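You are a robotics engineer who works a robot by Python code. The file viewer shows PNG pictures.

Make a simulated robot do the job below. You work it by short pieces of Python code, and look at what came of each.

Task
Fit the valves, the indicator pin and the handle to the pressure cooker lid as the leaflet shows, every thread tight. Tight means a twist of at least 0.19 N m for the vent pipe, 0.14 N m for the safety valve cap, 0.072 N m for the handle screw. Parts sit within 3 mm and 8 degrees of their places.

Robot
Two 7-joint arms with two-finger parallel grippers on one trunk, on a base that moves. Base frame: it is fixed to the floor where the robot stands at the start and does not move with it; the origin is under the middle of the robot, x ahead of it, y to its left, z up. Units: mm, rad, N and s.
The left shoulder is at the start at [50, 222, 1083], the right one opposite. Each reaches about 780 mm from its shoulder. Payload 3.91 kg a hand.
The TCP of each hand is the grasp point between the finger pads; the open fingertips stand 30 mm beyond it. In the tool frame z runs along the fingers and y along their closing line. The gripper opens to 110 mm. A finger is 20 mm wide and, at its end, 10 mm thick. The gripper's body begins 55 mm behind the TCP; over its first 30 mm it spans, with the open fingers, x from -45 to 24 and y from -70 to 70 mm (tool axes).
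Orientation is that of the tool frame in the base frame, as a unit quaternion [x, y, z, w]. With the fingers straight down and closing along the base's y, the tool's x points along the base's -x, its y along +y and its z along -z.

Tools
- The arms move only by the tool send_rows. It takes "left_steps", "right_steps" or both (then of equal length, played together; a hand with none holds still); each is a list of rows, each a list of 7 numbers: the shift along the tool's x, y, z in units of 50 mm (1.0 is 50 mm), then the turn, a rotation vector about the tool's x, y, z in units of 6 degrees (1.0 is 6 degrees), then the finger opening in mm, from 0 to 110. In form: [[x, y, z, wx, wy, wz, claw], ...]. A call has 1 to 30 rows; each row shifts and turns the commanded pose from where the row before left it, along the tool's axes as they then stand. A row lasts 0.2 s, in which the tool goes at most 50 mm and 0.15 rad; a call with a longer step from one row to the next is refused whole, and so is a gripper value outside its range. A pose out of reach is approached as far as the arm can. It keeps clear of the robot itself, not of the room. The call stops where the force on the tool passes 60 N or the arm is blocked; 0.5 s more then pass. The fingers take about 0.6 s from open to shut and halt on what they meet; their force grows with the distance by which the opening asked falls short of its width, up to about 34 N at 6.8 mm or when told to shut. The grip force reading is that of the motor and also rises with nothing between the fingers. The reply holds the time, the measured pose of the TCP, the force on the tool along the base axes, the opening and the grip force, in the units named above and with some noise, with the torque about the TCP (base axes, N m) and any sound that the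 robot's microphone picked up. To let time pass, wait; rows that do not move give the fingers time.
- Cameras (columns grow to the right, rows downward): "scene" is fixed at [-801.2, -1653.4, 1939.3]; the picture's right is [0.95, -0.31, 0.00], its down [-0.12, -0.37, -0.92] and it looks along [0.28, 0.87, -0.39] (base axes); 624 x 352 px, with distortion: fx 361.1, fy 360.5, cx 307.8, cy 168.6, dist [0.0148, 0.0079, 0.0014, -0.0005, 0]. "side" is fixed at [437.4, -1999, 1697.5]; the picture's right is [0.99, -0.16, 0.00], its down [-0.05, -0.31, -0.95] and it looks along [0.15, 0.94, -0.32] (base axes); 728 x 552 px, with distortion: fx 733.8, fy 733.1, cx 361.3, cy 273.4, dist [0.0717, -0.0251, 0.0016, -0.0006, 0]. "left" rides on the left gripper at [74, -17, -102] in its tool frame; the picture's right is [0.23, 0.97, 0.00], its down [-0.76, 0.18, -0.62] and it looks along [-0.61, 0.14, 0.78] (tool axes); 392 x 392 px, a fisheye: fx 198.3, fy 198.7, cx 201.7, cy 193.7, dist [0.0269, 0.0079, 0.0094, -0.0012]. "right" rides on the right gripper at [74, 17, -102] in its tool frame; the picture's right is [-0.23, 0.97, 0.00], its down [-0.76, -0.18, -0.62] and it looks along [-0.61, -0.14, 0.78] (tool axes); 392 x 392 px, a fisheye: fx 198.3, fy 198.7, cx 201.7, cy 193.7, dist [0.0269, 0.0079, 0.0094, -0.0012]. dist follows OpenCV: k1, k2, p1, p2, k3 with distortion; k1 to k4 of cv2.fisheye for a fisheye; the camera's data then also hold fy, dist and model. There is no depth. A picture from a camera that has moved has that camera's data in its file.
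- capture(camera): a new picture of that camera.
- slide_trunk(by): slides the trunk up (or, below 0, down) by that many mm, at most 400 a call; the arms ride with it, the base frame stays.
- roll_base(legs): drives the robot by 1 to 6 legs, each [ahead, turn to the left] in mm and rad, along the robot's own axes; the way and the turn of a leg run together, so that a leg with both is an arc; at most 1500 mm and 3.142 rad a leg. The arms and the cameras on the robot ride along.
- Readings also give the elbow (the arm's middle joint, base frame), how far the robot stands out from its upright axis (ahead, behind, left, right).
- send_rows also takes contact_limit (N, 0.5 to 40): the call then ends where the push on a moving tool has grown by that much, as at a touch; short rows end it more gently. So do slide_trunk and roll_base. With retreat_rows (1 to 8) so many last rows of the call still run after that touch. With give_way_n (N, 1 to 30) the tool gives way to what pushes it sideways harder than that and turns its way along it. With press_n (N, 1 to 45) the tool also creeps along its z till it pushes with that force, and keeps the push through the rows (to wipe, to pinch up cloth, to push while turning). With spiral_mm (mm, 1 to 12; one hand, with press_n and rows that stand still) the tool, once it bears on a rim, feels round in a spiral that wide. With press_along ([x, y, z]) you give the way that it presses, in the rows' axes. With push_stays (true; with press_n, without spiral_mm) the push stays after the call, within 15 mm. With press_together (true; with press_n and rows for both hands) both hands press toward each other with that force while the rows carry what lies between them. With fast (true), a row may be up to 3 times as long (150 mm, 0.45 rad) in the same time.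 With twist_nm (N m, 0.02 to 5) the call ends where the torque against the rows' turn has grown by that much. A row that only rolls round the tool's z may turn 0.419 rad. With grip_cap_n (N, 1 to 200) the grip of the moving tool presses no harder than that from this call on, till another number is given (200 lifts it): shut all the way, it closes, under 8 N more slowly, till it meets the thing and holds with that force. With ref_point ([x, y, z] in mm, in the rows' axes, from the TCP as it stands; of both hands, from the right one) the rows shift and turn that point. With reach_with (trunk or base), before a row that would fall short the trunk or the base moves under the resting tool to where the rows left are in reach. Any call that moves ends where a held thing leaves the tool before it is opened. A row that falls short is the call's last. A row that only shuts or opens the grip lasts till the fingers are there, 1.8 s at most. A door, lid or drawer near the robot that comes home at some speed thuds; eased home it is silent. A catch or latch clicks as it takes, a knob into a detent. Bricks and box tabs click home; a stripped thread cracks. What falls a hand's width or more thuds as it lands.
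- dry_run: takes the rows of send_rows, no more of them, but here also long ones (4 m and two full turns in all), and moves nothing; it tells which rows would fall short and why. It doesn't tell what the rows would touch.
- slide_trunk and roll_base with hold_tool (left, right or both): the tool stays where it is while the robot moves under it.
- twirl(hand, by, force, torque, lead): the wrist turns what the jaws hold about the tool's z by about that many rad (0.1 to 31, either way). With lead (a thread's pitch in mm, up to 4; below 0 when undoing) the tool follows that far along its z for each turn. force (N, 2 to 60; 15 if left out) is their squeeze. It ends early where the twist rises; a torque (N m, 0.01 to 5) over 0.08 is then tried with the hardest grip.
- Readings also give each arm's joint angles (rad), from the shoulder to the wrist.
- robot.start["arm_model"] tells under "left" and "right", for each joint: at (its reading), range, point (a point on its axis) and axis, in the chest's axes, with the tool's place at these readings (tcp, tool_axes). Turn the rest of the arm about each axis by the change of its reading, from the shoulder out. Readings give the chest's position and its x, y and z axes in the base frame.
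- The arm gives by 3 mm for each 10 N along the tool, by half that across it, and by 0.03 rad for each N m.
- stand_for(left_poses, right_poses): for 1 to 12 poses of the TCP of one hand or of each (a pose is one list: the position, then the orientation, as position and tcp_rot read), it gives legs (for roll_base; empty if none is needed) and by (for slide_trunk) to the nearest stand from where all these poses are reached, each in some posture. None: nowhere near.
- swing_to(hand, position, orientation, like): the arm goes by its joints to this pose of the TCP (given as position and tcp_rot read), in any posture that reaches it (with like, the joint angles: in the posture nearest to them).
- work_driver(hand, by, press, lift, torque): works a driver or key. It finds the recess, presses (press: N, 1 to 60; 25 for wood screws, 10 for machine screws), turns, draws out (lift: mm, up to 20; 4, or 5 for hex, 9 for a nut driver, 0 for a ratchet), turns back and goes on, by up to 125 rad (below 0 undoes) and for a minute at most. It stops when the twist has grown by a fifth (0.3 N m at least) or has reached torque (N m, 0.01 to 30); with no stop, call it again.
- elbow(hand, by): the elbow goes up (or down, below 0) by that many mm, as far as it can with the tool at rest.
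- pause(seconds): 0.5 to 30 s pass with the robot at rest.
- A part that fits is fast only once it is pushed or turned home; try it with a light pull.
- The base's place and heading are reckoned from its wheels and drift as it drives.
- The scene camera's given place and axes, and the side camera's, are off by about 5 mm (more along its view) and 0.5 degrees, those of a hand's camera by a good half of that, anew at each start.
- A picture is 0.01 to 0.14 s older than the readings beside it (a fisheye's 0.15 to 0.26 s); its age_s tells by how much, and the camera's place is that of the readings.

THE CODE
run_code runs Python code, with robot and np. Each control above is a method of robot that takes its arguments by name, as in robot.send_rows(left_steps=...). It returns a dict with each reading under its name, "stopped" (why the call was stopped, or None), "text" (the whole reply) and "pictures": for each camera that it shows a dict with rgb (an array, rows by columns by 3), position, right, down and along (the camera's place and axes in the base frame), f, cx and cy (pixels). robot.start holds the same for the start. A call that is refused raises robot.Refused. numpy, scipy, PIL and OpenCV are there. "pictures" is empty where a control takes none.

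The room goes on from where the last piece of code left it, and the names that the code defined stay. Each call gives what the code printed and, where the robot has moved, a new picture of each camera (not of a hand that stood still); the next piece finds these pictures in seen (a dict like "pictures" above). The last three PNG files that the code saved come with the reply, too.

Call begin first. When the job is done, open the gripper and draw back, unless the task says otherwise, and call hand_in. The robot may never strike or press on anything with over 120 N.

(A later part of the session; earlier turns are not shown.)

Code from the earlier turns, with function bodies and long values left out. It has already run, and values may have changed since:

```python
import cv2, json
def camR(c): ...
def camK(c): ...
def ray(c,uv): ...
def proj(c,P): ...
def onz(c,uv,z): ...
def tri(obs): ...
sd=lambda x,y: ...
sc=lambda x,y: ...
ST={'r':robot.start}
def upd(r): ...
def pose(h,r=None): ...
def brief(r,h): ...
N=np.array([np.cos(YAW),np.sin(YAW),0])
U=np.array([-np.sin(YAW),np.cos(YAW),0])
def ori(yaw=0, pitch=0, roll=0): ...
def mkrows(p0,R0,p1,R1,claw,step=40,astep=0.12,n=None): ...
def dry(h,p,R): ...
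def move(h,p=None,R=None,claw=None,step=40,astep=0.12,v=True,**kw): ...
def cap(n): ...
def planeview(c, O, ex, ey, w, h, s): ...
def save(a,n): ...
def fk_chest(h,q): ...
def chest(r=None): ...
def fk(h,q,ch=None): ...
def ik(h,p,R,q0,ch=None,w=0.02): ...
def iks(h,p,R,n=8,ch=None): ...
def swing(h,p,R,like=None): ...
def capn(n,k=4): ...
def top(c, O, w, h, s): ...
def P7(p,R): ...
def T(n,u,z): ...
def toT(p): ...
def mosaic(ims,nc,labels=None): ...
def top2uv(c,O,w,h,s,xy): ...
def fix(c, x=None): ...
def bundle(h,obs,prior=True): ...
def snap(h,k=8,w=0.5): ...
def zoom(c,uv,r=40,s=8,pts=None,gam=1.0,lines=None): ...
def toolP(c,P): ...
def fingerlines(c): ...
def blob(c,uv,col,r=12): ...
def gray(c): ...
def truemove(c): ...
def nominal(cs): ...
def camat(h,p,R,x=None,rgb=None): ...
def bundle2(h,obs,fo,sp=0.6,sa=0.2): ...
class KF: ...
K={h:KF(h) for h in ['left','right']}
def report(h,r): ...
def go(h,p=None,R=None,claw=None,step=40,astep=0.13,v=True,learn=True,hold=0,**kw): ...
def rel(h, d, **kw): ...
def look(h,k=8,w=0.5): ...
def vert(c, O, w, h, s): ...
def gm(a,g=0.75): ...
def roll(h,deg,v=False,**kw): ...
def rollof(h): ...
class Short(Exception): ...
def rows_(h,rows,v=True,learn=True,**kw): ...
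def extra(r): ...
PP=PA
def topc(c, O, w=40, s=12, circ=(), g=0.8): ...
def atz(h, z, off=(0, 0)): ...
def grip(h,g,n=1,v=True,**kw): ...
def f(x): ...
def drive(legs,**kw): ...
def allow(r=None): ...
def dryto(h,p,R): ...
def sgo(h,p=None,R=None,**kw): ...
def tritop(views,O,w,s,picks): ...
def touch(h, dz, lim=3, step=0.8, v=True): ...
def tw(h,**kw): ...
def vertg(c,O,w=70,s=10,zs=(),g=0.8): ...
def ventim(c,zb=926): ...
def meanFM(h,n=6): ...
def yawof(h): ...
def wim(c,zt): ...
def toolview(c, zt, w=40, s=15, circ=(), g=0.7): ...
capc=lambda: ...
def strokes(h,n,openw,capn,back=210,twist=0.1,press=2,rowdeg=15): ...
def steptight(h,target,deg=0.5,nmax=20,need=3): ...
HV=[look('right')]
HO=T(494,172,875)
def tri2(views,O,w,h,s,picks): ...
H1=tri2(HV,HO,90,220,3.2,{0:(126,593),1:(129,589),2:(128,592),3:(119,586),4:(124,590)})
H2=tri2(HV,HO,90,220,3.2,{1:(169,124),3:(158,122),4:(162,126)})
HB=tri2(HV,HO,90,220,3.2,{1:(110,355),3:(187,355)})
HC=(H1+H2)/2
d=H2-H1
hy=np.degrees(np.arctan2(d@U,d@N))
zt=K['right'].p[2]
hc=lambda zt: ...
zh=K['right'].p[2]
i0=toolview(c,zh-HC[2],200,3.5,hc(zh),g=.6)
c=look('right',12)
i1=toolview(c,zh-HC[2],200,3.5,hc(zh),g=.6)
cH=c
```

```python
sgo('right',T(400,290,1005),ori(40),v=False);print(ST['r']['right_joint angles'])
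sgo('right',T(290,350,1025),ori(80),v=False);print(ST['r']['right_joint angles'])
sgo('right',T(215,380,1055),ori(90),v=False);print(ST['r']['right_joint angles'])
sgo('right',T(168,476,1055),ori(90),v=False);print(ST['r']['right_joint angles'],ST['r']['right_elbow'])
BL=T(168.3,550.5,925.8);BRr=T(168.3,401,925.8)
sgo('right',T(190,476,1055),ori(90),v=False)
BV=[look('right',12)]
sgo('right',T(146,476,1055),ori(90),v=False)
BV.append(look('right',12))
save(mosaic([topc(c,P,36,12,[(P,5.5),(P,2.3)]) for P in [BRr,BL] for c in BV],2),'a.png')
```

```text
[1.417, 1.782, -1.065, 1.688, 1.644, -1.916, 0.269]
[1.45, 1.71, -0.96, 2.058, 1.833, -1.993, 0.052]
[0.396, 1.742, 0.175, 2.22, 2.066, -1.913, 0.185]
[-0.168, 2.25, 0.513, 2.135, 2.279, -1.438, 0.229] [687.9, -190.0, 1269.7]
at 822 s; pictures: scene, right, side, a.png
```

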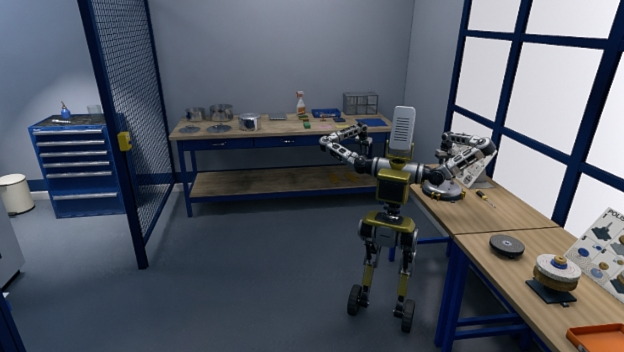

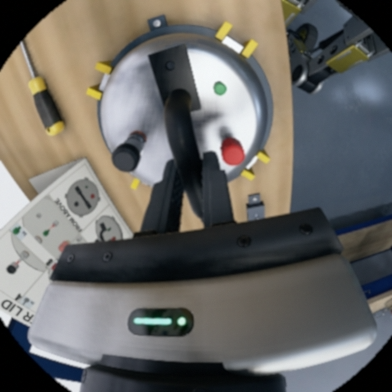

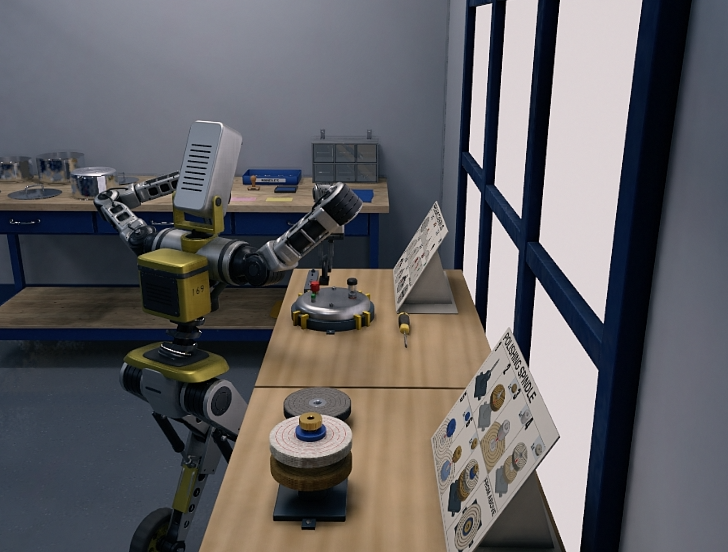

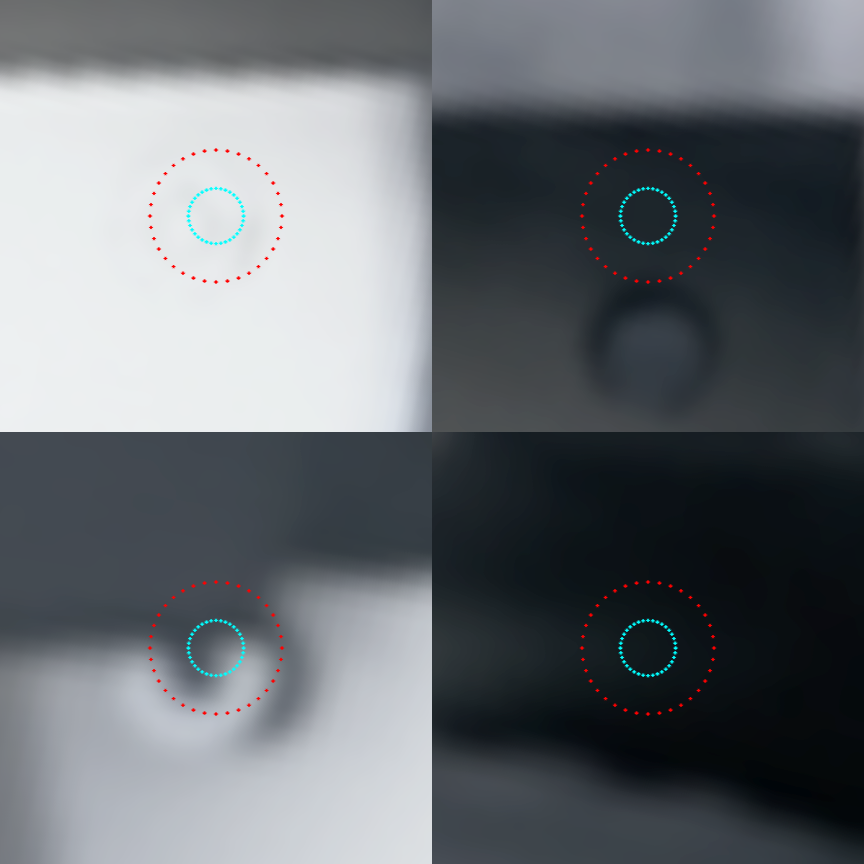

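```python
BV=[]
for p,y in [(T(168,476,1055),45),(T(168,476,1055),0),(T(168,476,1055),60),(T(168,476,1055),130)]:
    sgo('right',p,ori(y),v=False);BV.append(look('right',12));print(ST['r']['right_joint angles'])
LM={'bR':BRr,'bL':BL,'pin':T(111.5,436,942.5),'cap':T(110.5,512,953),'wt':T(227.5,476,978.5)}
save(mosaic([topc(c,P,40,7,[]) for n,P in LM.items() for c in BV],4,[n+str(i) for n in LM for i in range(4)]),'a.png')
```

```text
[-0.113, 2.313, 0.429, 2.126, 2.334, -1.384, 0.949]
[-0.12, 2.304, 0.435, 2.128, 2.325, -1.389, 1.74]
[-0.244, 2.175, 0.623, 2.128, 2.231, -1.506, 0.796]
[-0.391, 2.087, 0.819, 2.126, 2.168, -1.609, -0.356]
at 832 s; pictures: scene, right, side, a.png
```

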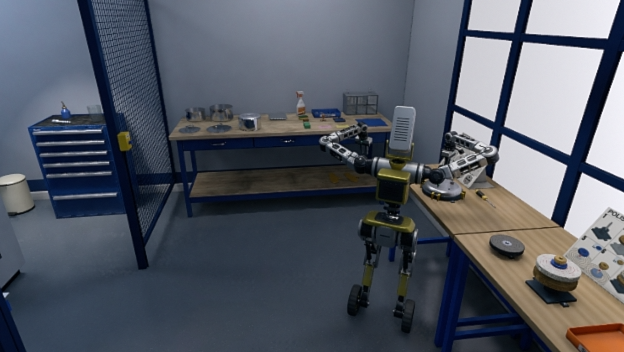

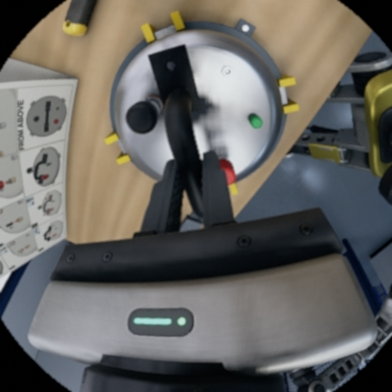

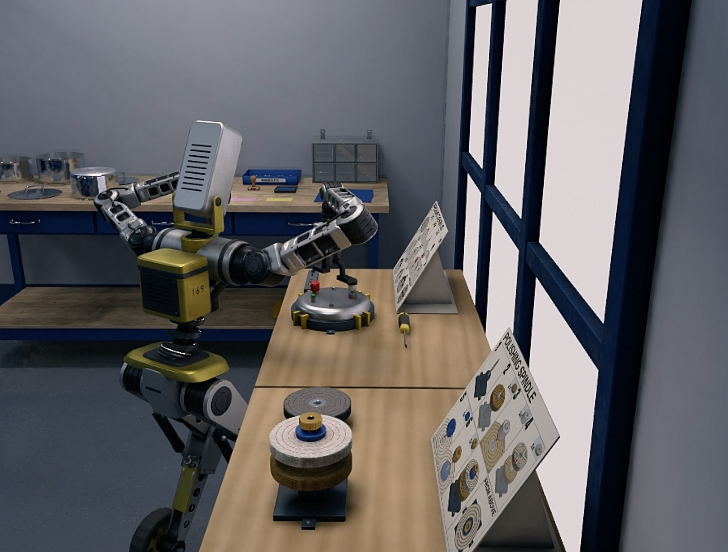

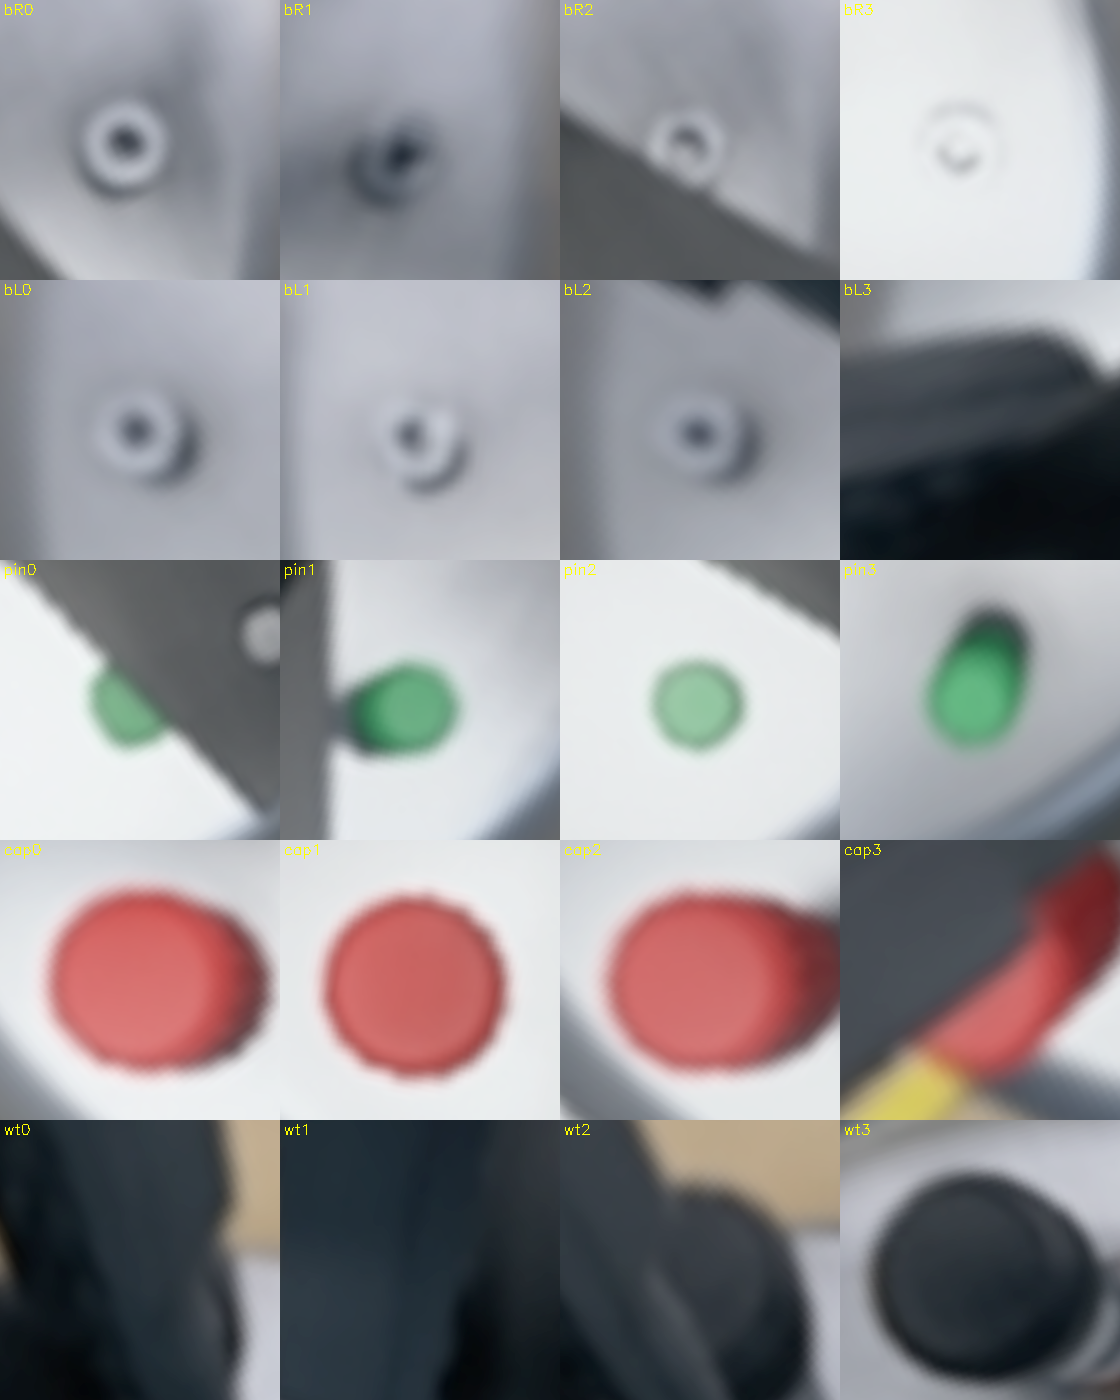

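```python
HT=T(166.9,477.1,0)
sgo('right',np.r_[HT[:2],1055],ori(90.3),v=False)
sgo('right',np.r_[HT[:2],1015],ori(90.3),step=15,v=False)
sgo('right',np.r_[HT[:2],995],ori(90.3),step=4,contact_limit=4)
c=look('right',16);print(ST['r']['right_joint angles'])
def toolview2(c,O,w,s,circ=(),g=.6):
    R=c['tR'];Ow=c['tp']+R.apply(O);ex=R.apply([0,-1,0]);ey=R.apply([1,0,0]);nz=R.apply([0,0,1])
    im=gm(planeview(c,Ow,ex,ey,w,w,s),g).copy()
    for k,(x,y,z,r) in enumerate(circ):
        a=np.linspace(0,2*np.pi,37 if r>4 else 17)[:-1];Q=c['tp']+R.apply(np.c_[x+r*np.cos(a),y+r*np.sin(a),z+0*a])
        Q=c['position']+(Q-c['position'])*(((Ow-c['position'])@nz)/((Q-c['position'])@nz))[:,None]
        for q in np.c_[((Q-Ow)@ex+w/2)*s-.5,((Q-Ow)@ey+w/2)*s-.5]:cv2.circle(im,tuple(np.round(q*16).astype(int)),18,[(255,0,0),(0,255,255),(255,0,255),(0,255,0)][k%4],-1,cv2.LINE_AA,4)
    return im
zf=zh-HC[2]
save(mosaic([toolview2(cH,[75,0,zf],36,16,[(75,0,zf,3)]),toolview2(c,[75,0,zf],36,16,[(75,0,zf,3),(75,0,K['right'].p[2]-925.5,2.2)]),topc(c,LM['pin'],36,16,[(LM['pin'],6.6)]),topc(c,LM['cap'],36,16,[(LM['cap'],13)])],2),'a.png')
```

```text
r t 836.4 cmd [689.53 100.67 995.1 ] read [689.2 101.3 995.5] F [0.8, -0.2, -1.0] M [0.0, 0.0, 0.02] gap 17.1 gf 33.8 
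[-0.398, 2.098, 0.634, 2.232, 2.059, -1.41, 0.356]
at 837 s; pictures: scene, right, side, a.png
```

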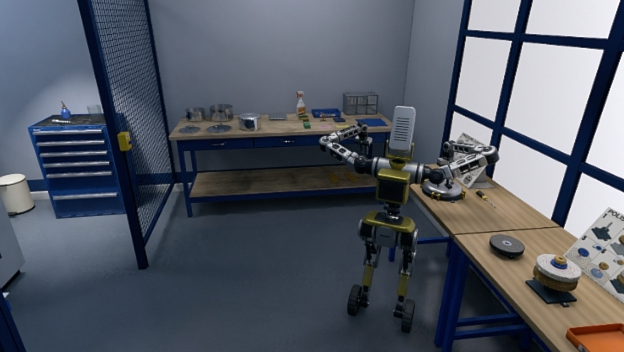

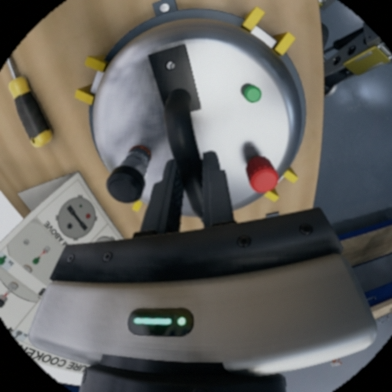

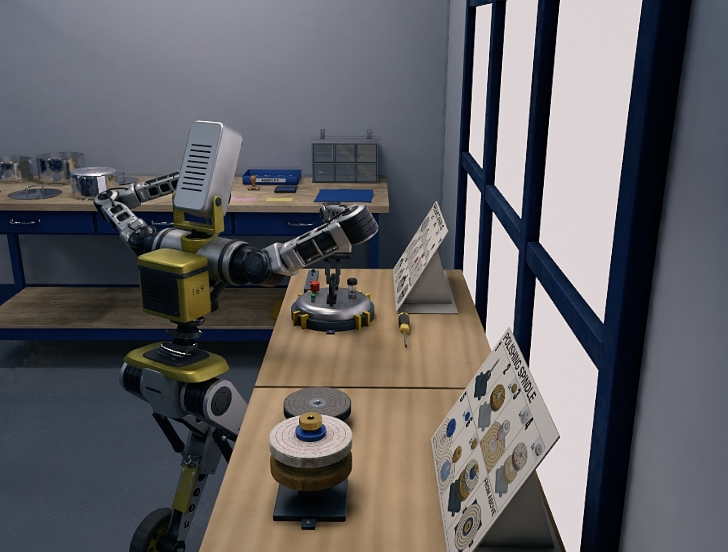

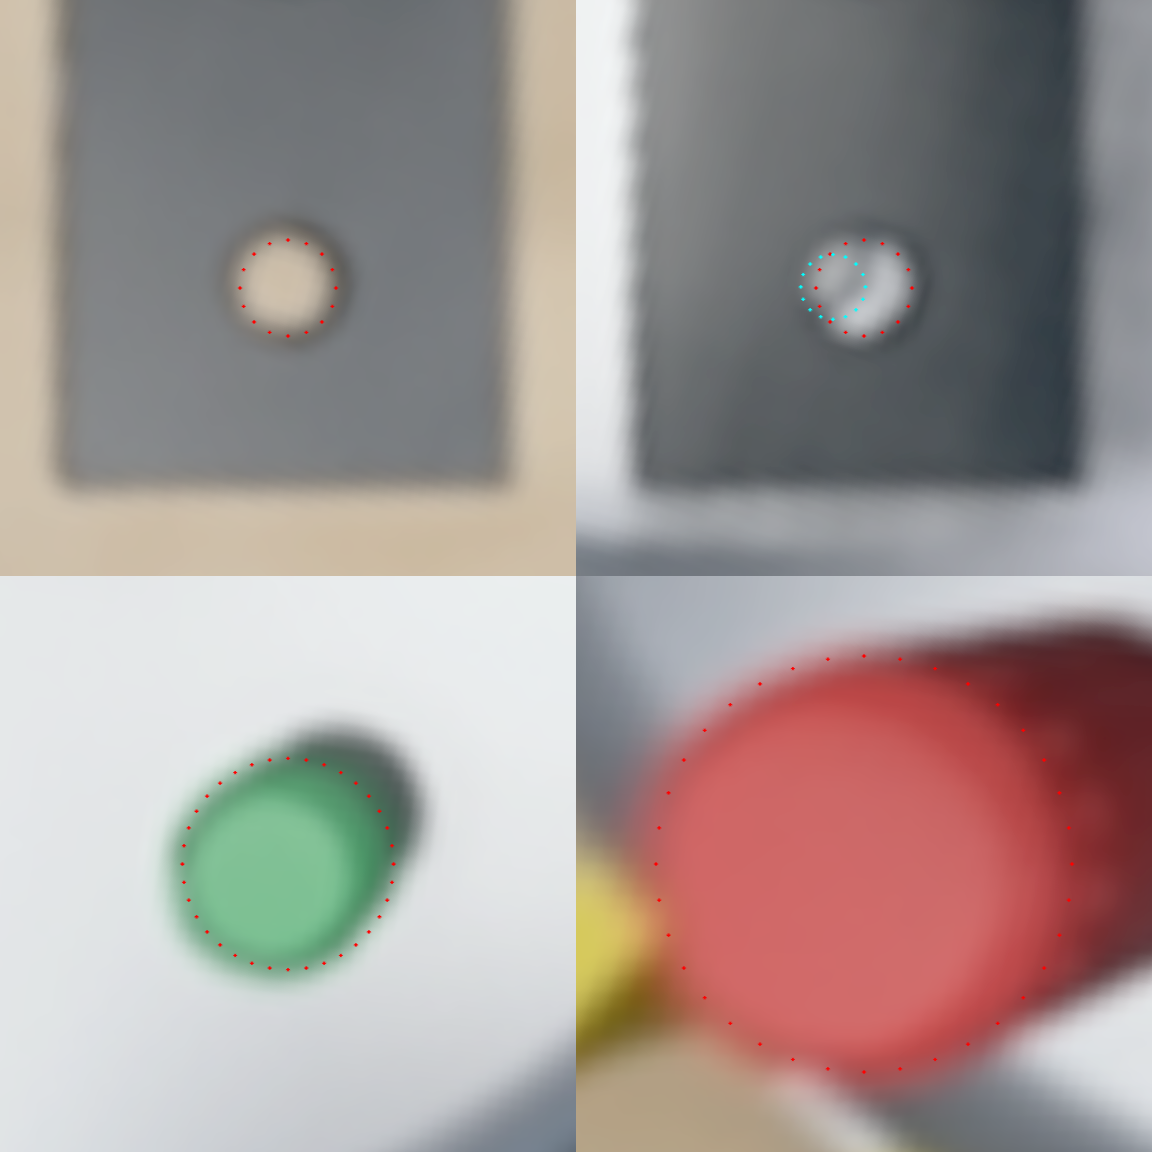

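```python
rel('right',0.5*U+[0,0,2],v=False)
r=touch('right',18,4.5,step=0.8)
c=look('right',16);report('right',ST['r'])
save(mosaic([toolview2(c,[75,0,zf],36,16,[(75,0,zf,3),(75,0,K['right'].p[2]-925.5,2.2)])],1),'a.png')
```

```text
r t 841.3 cmd [688.6 101.3 984.4] read [688.6 101.3 984.4] F [0.2, 0.0, 0.3] M [0.1, 0.01, 0.02] gap 17.1 gf 33.7 stopped in row 17 (right hand): the force on the tool changed by as much as was asked; the commanded pose now lies on the row's line, as far along as the tool got
r t 841.8 cmd [689.62 101.16 984.4 ] read [689.  101.2 984.4] F [-0.55, 0.47, -0.02] M [-0.07, 0.04, 0.07] gap 17.1 gf 33.9
at 842 s; pictures: scene, right, side, a.png
```

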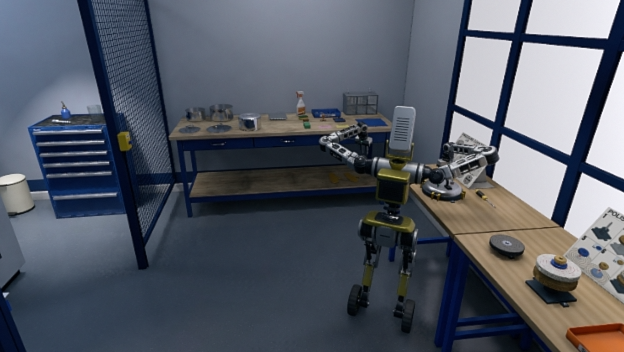

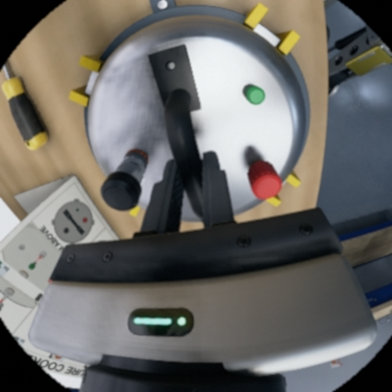

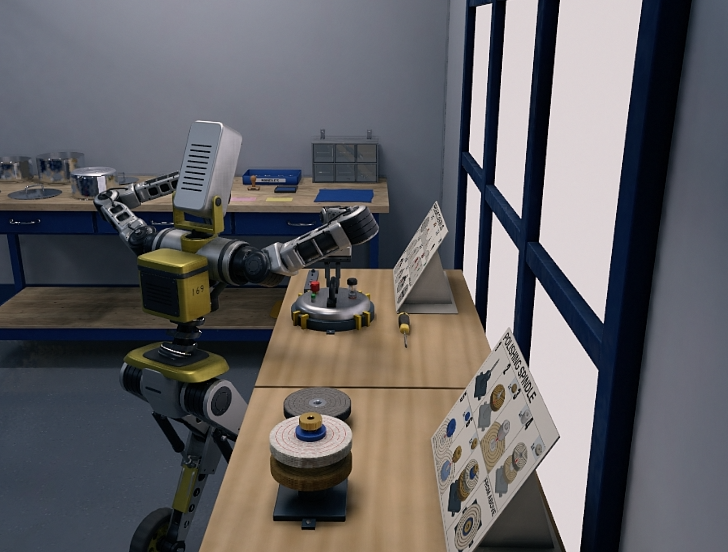

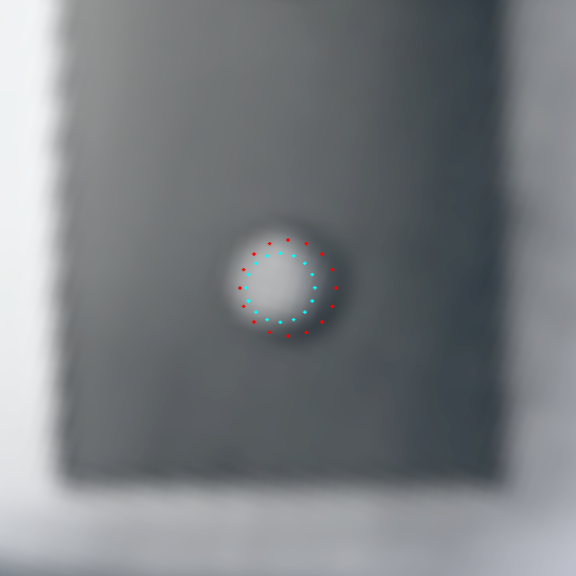

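```python
r=rows_('right',[[0,0,0,0,0,0,0]]*6,press_n=8)
r=rows_('right',[[0,0,0,0,0,0,0]]*4,press_n=1)
grip('right',30)
rel('right',[0,0,40],step=8,v=False)
HH=[]
for p,y in [(T(185,476,1025),90),(T(168,476,1025),20),(T(168,476,1025),-30)]:
    sgo('right',p,ori(y),v=False);HH.append(look('right',12))
print(ST['r']['right_joint angles'])
FR_=T(167.2,402.5,929);FL_=T(166.4,552.3,929)
save(mosaic([topc(c,P,40,10,[(P,3)],g=.6) for P in [FR_,FL_] for c in HH],3),'a.png')
```

```text
r t 843.1 cmd [688.6 101.3 984.3] read [688.6 101.3 984.3] F [-1.34, -0.7, 5.81] M [-0.08, -0.06, 0.06] gap 17.1 gf 33.9 
r t 844.1 cmd [688.7 101.3 984.4] read [688.7 101.3 984.4] F [-1.11, 0.1, 1.5] M [-0.03, 0.0, 0.07] gap 17.1 gf 34.3 
r t 844.8 cmd [688.7 101.3 984.4] read [691.8 101.7 983.9] F [-0.04, 0.11, 0.04] M [-0.03, -0.01, 0.03] gap 29.8 gf 0.0 
[-0.141, 2.323, 0.37, 2.185, 2.283, -1.281, 2.276]
at 853 s; pictures: scene, right, side, a.png
```

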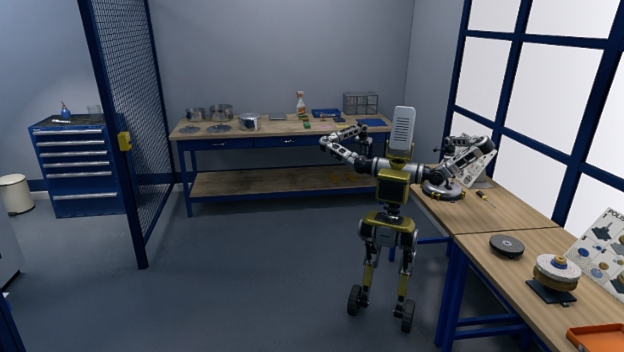

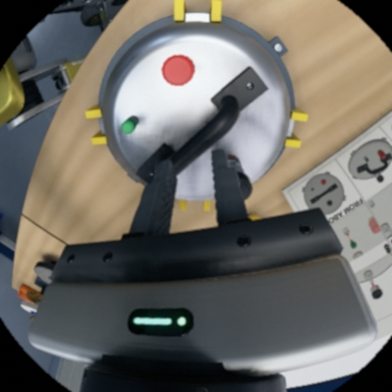

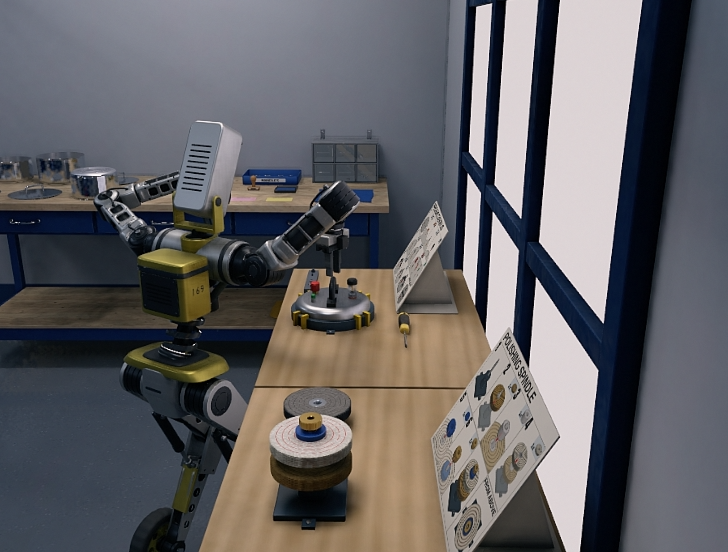

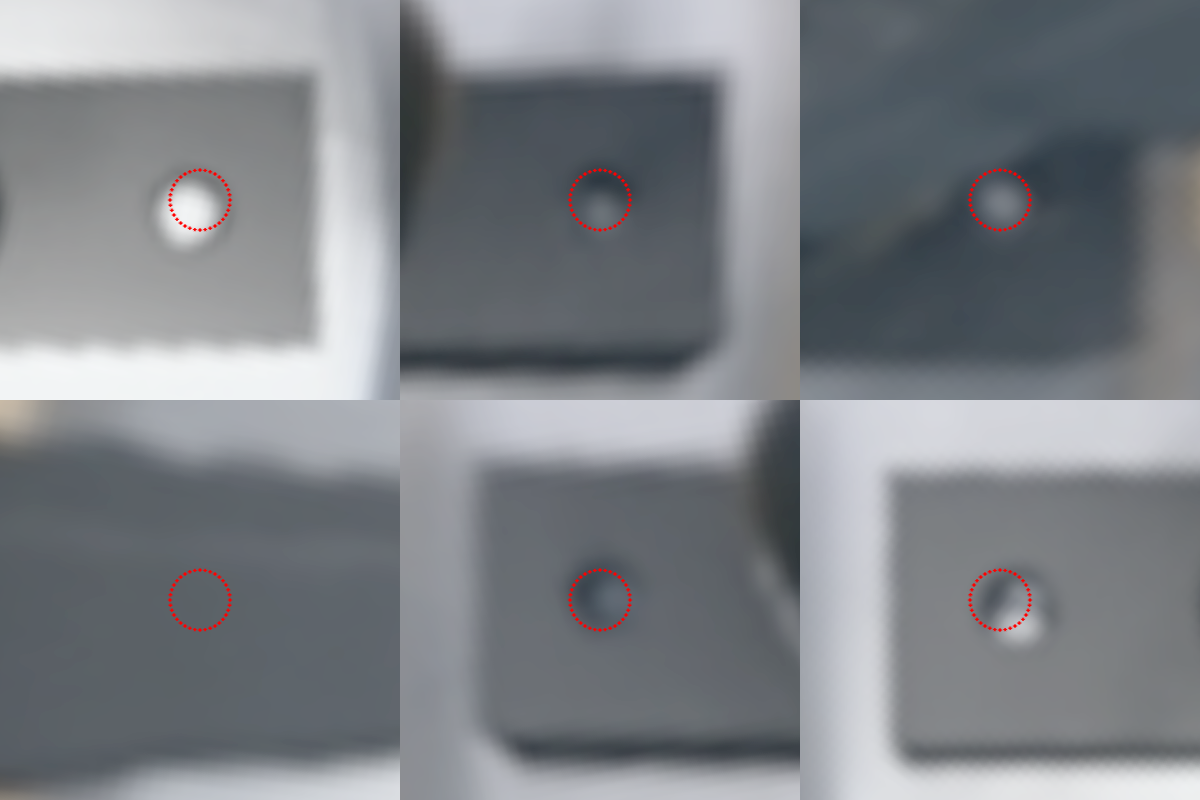

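```python
sgo('right',T(200,450,1075),ori(30),v=False)
drive([[0,-0.61]])
print(toT(K['right'].p),toT(K['left'].p),ST['r']['right_joint angles'],ST['r']['left_joint angles'])
pm=T(300,200,1075);Rm=ori(30,15)
q1=ik('right',pm,Rm,np.array([1.8,1.0,-1.4,1.7,1.7,-1.7,0.5]));print(q1)
q0=np.array(ST['r']['right_joint angles'])
for s in np.linspace(0,1,7):
    p,R,pts=fk('right',q0+(q1[0]-q0)*s);print(toT(p),toT(pts[3]),toT(pts[5]))
```

```text
base [277.7, 26.5, 0.257] [-225.11  330.54    0.  ] 25.038255647216975 
[ 192.12  189.25 1076.4 ] [  18.86  767.17 1048.5 ] [-0.091, 2.096, 0.511, 2.072, 2.22, -1.63, 1.203] [2.157, 1.216, -1.717, 2.002, 1.792, -1.627, 0.534]
(array([ 2.11,  1.23, -1.61,  1.85,  1.74, -1.75,  0.55]), np.float64(0.008377809470401518), np.float64(0.0036020714895368664), np.float64(0.2586449388003793), array([ 553.01, -412.72, 1141.01]))
[ 191.18  188.41 1075.57] [  51.59  -62.71 1236.35] [ 191.36  188.2  1265.57]
[ 211.97  135.74 1076.5 ] [  21.52 -101.55 1195.51] [ 201.99  112.86 1264.86]
[ 227.86  111.02 1060.59] [  17.11 -120.3  1145.4 ] [ 214.3    65.77 1244.62]
[ 245.79  117.89 1042.55] [  36.92 -118.92 1104.32] [ 233.02   57.19 1222.14]
[ 265.1   146.67 1035.99] [  71.32 -101.92 1086.96] [ 252.4    83.19 1214.62]
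[ 283.16  179.98 1046.61] [ 105.59  -76.92 1100.13] [ 262.28  128.87 1228.41]
[ 300.    200.   1074.99] [ 124.38  -52.29 1141.01] [ 257.4   175.42 1258.51]
at 857 s; pictures: scene, right, left, side
```

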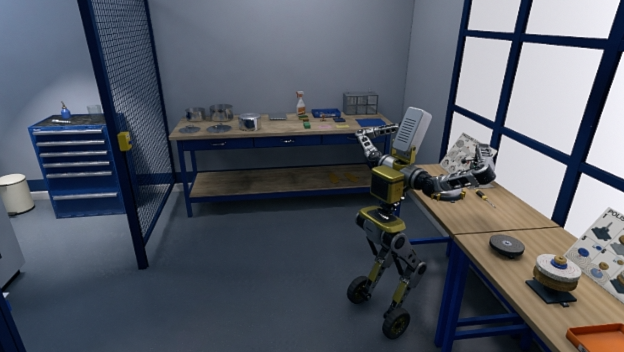

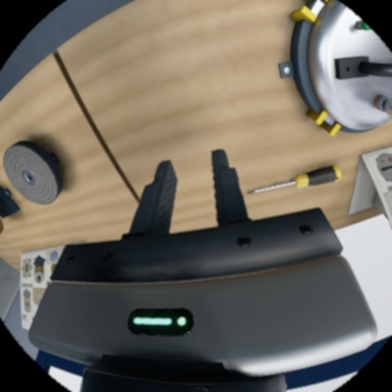

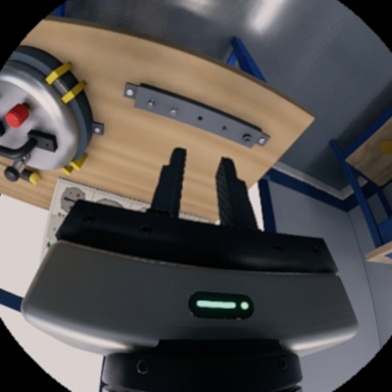

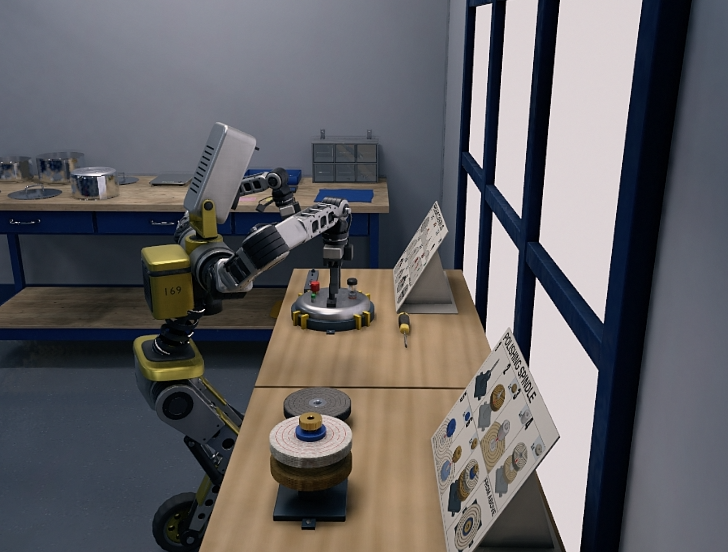

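```python
swing('right',pm,Rm,q1[0]);K['right'].reset()
S1=PP['s1']-6*N;S1[2]=884.5;S2s=PP['s2']-6*N;S2s[2]=884.5
sgo('left',T(75,735,1000),ori(0),claw=22,v=False)
SCV=[]
for y in [0,-70,-10,60,0]:
    sgo('left',np.r_[S1[:2],928],ori(y),v=False);SCV.append(look('left'))
sgo('left',np.r_[(S1+25*N-10*U)[:2],935],ori(0,50),v=False);c1=look('left',20)
save(mosaic([topc(c,S1,30,12,[(S1,4.2)]) for c in SCV]+[vertg(c1,S1-[0,0,5],30,12)],3,range(6)),'a.png')
```

```text
t 861.5 right p [770.6, -196.6, 1074.4] q [-0.166, 0.977, 0.022, 0.129] F [-0.2, 0.3, 0.6] M [-0.02, -0.01, 0.01] gap 29.8 gf 0.0 stop None
[2.042, 1.227, -1.527, 1.855, 1.724, -1.77, 0.564]
at 877 s; pictures: scene, right, left, side, a.png
```

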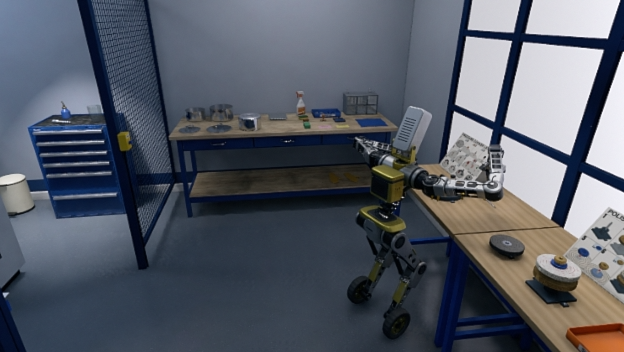

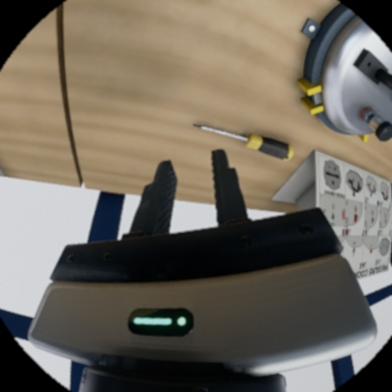

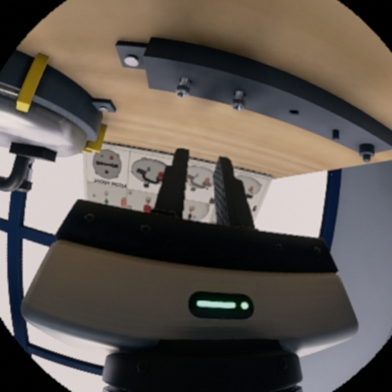

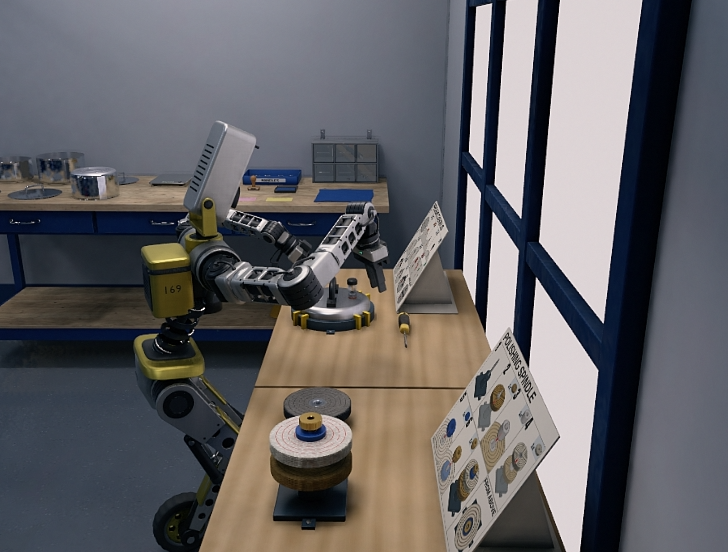

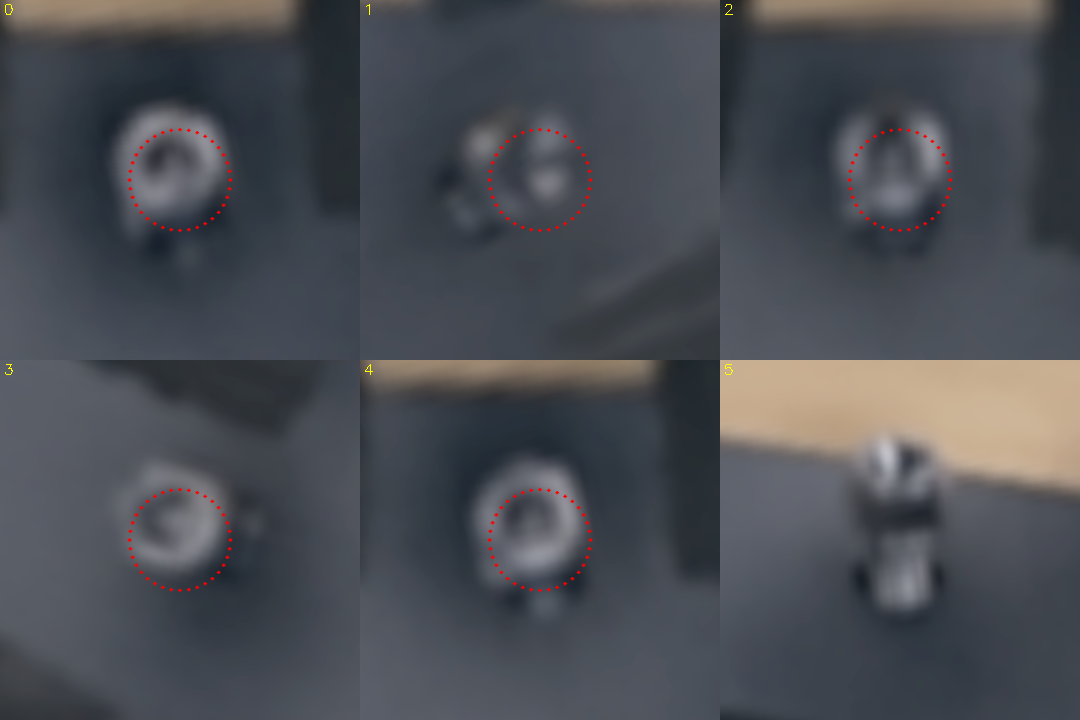

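```python
S1t=tritop(SCV,S1,30,12,{0:(171,160),1:(162,160),2:(171,158),3:(170,158),4:(169,157)})
sgo('left',np.r_[S1t[:2],940],ori(0),v=False)
sgo('left',np.r_[S1t[:2],922],ori(0),claw=18,step=6,v=False)
go('left',np.r_[S1t[:2],908.5],step=4,learn=False,contact_limit=4)
c=look('left',16);zk=K['left'].p[2]
scc=lambda:[(0,0,zk-S1t[2],4.5),(0,0,zk-874.5,3.5)]
save(toolview(c,zk-S1t[2],30,20,scc()),'a.png')
```

```text
[646.91 371.6  883.94] [ 76.35 736.17 883.94] [[0.2, 0.1], [-0.0, 0.4], [0.2, -0.1], [-0.1, -0.1], [0.0, -0.2]]
l t 881.2 cmd [646.91 371.6  908.5 ] read [646.7 372.  908.4] F [0.4, -0.8, 0.2] M [0.02, -0.05, 0.0] gap 18.1 gf 0.1
at 882 s; pictures: scene, left, side, a.png
```

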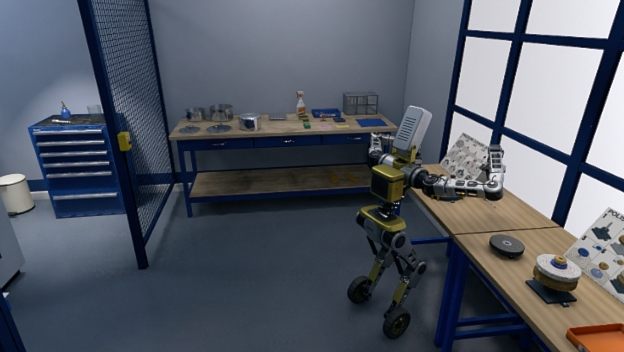

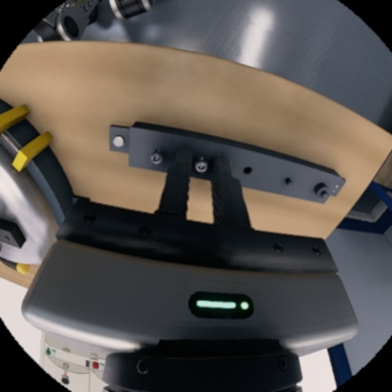

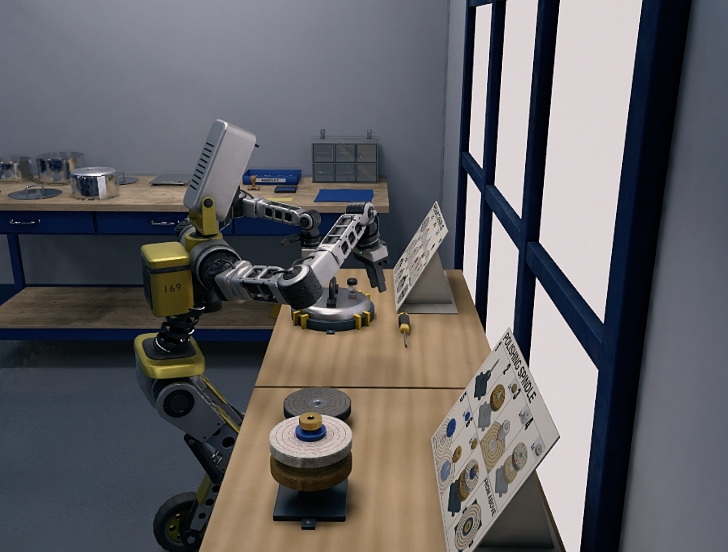

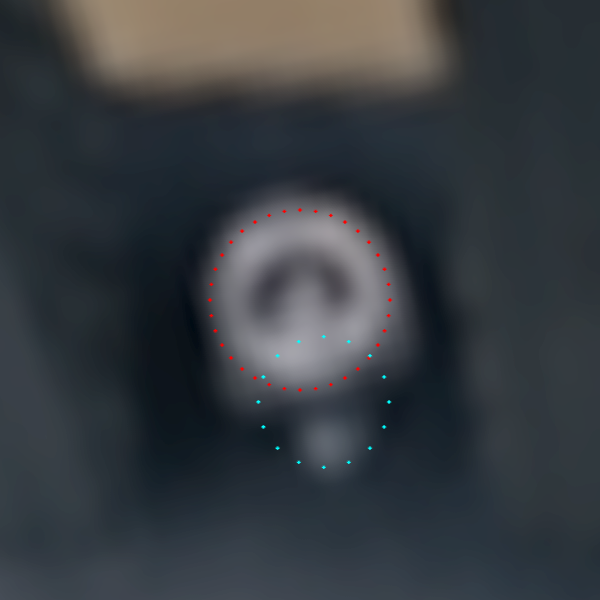

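```python
grip('left',12,v=False)
grip('left',0,grip_cap_n=16)
rel('left',[0,0,16],step=2,contact_limit=6);rel('left',[0,0,100],v=False)
c=look('left',16);report('left',ST['r']);i0=toolview(c,zk-S1t[2],30,20,[(0,0,zk-S1t[2],4.5),(0,0,42,2.5)])
FR_=T(167.5,402.5,929);FL_=T(167.5,552.3,929)
sgo('left',T(100,560,1030),ori(0),v=False)
sgo('left',np.r_[(FR_-20*U)[:2],1030],ori(20),v=False)
sgo('left',np.r_[(FR_+16*N)[:2],985],ori(0),v=False);ca=look('left',12)
sgo('left',np.r_[(FR_+3*U)[:2],990],ori(80),v=False);cb=look('left',12)
print(ST['r']['left_joint angles'],ST['r']['left_elbow'])
save(mosaic([i0]+[topc(c,FR_,30,20,[(FR_,3)],g=.6) for c in [ca,cb]],3),'a.png')
```

```text
l t 882.9 cmd [646.91 371.6  908.5 ] read [646.7 372.  908.6] F [0.3, 0.39, 0.05] M [0.02, -0.01, 0.02] gap 8.3 gf 15.7 
l t 884.9 cmd [646.91 371.6  924.5 ] read [646.  372.7 924.6] F [-0.5, -0.5, -1.0] M [0.01, -0.03, 0.0] gap 8.3 gf 15.5 
l t 886.5 cmd [ 646.91  371.6  1024.5 ] read [ 647.2  372.7 1023.9] F [0.3, 0.1, 0.35] M [0.02, -0.02, -0.01] gap 8.3 gf 15.4 
[2.086, -0.087, -1.848, 1.41, 2.14, -1.375, 2.33] [536.6, 276.2, 1224.5]
at 894 s; pictures: scene, left, side, a.png
```

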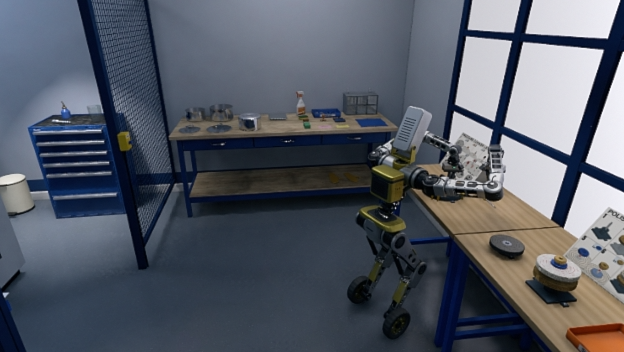

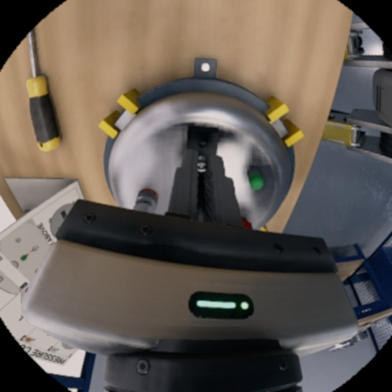

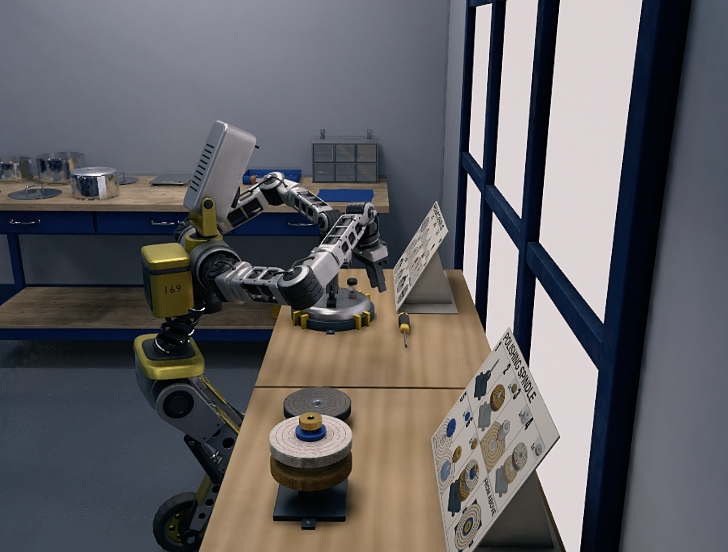

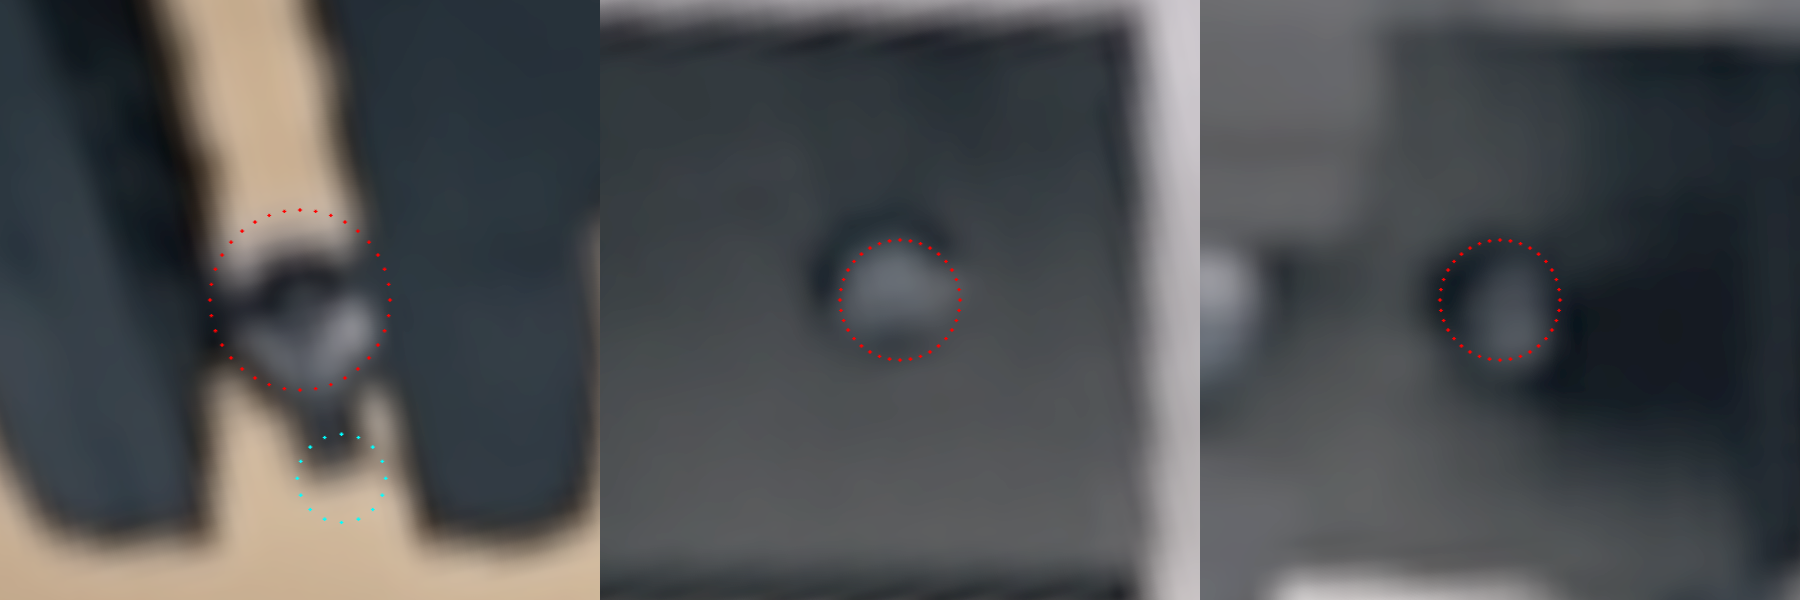

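```python
HR=FR_+0.4*U+0.1*N
go('left',np.r_[HR[:2],985],ori(90),learn=False,v=False)
go('left',np.r_[HR[:2],970],learn=False,step=5,contact_limit=3.5)
c=look('left',16);i0=toolview(c,37,30,20,[(0,0,K['left'].p[2]-929,3),(0,0,37.3,2.2)],g=.5)
r=touch('left',11,3.5,step=0.6)
c=look('left',16);report('left',ST['r']);i1=toolview(c,zk-S1t[2],30,20,[(0,0,zk-S1t[2],4.5),(0,0,K['left'].p[2]-929,3)],g=.5)
save(mosaic([i0,i1],2),'a.png')
```

```text
l t 896.0 cmd [677.02  27.39 970.  ] read [677.4  26.7 969.1] F [0.2, 0.3, -0.1] M [-0.04, 0.03, -0.03] gap 8.3 gf 15.2 
l t 900.2 cmd [677.1  27.3 963.8] read [677.1  27.3 963.8] F [0.3, -0.8, 0.3] M [0.01, 0.0, -0.05] gap 8.3 gf 15.0 stopped in row 16 (left hand): the force on the tool changed by as much as was asked; the commanded pose now lies on the row's line, as far along as the tool got
l t 900.7 cmd [677.02  27.39 963.8 ] read [677.1  27.2 963.8] F [-0.23, 0.36, 0.2] M [-0.01, -0.02, 0.03] gap 8.3 gf 15.1
at 901 s; pictures: scene, left, side, a.png
```

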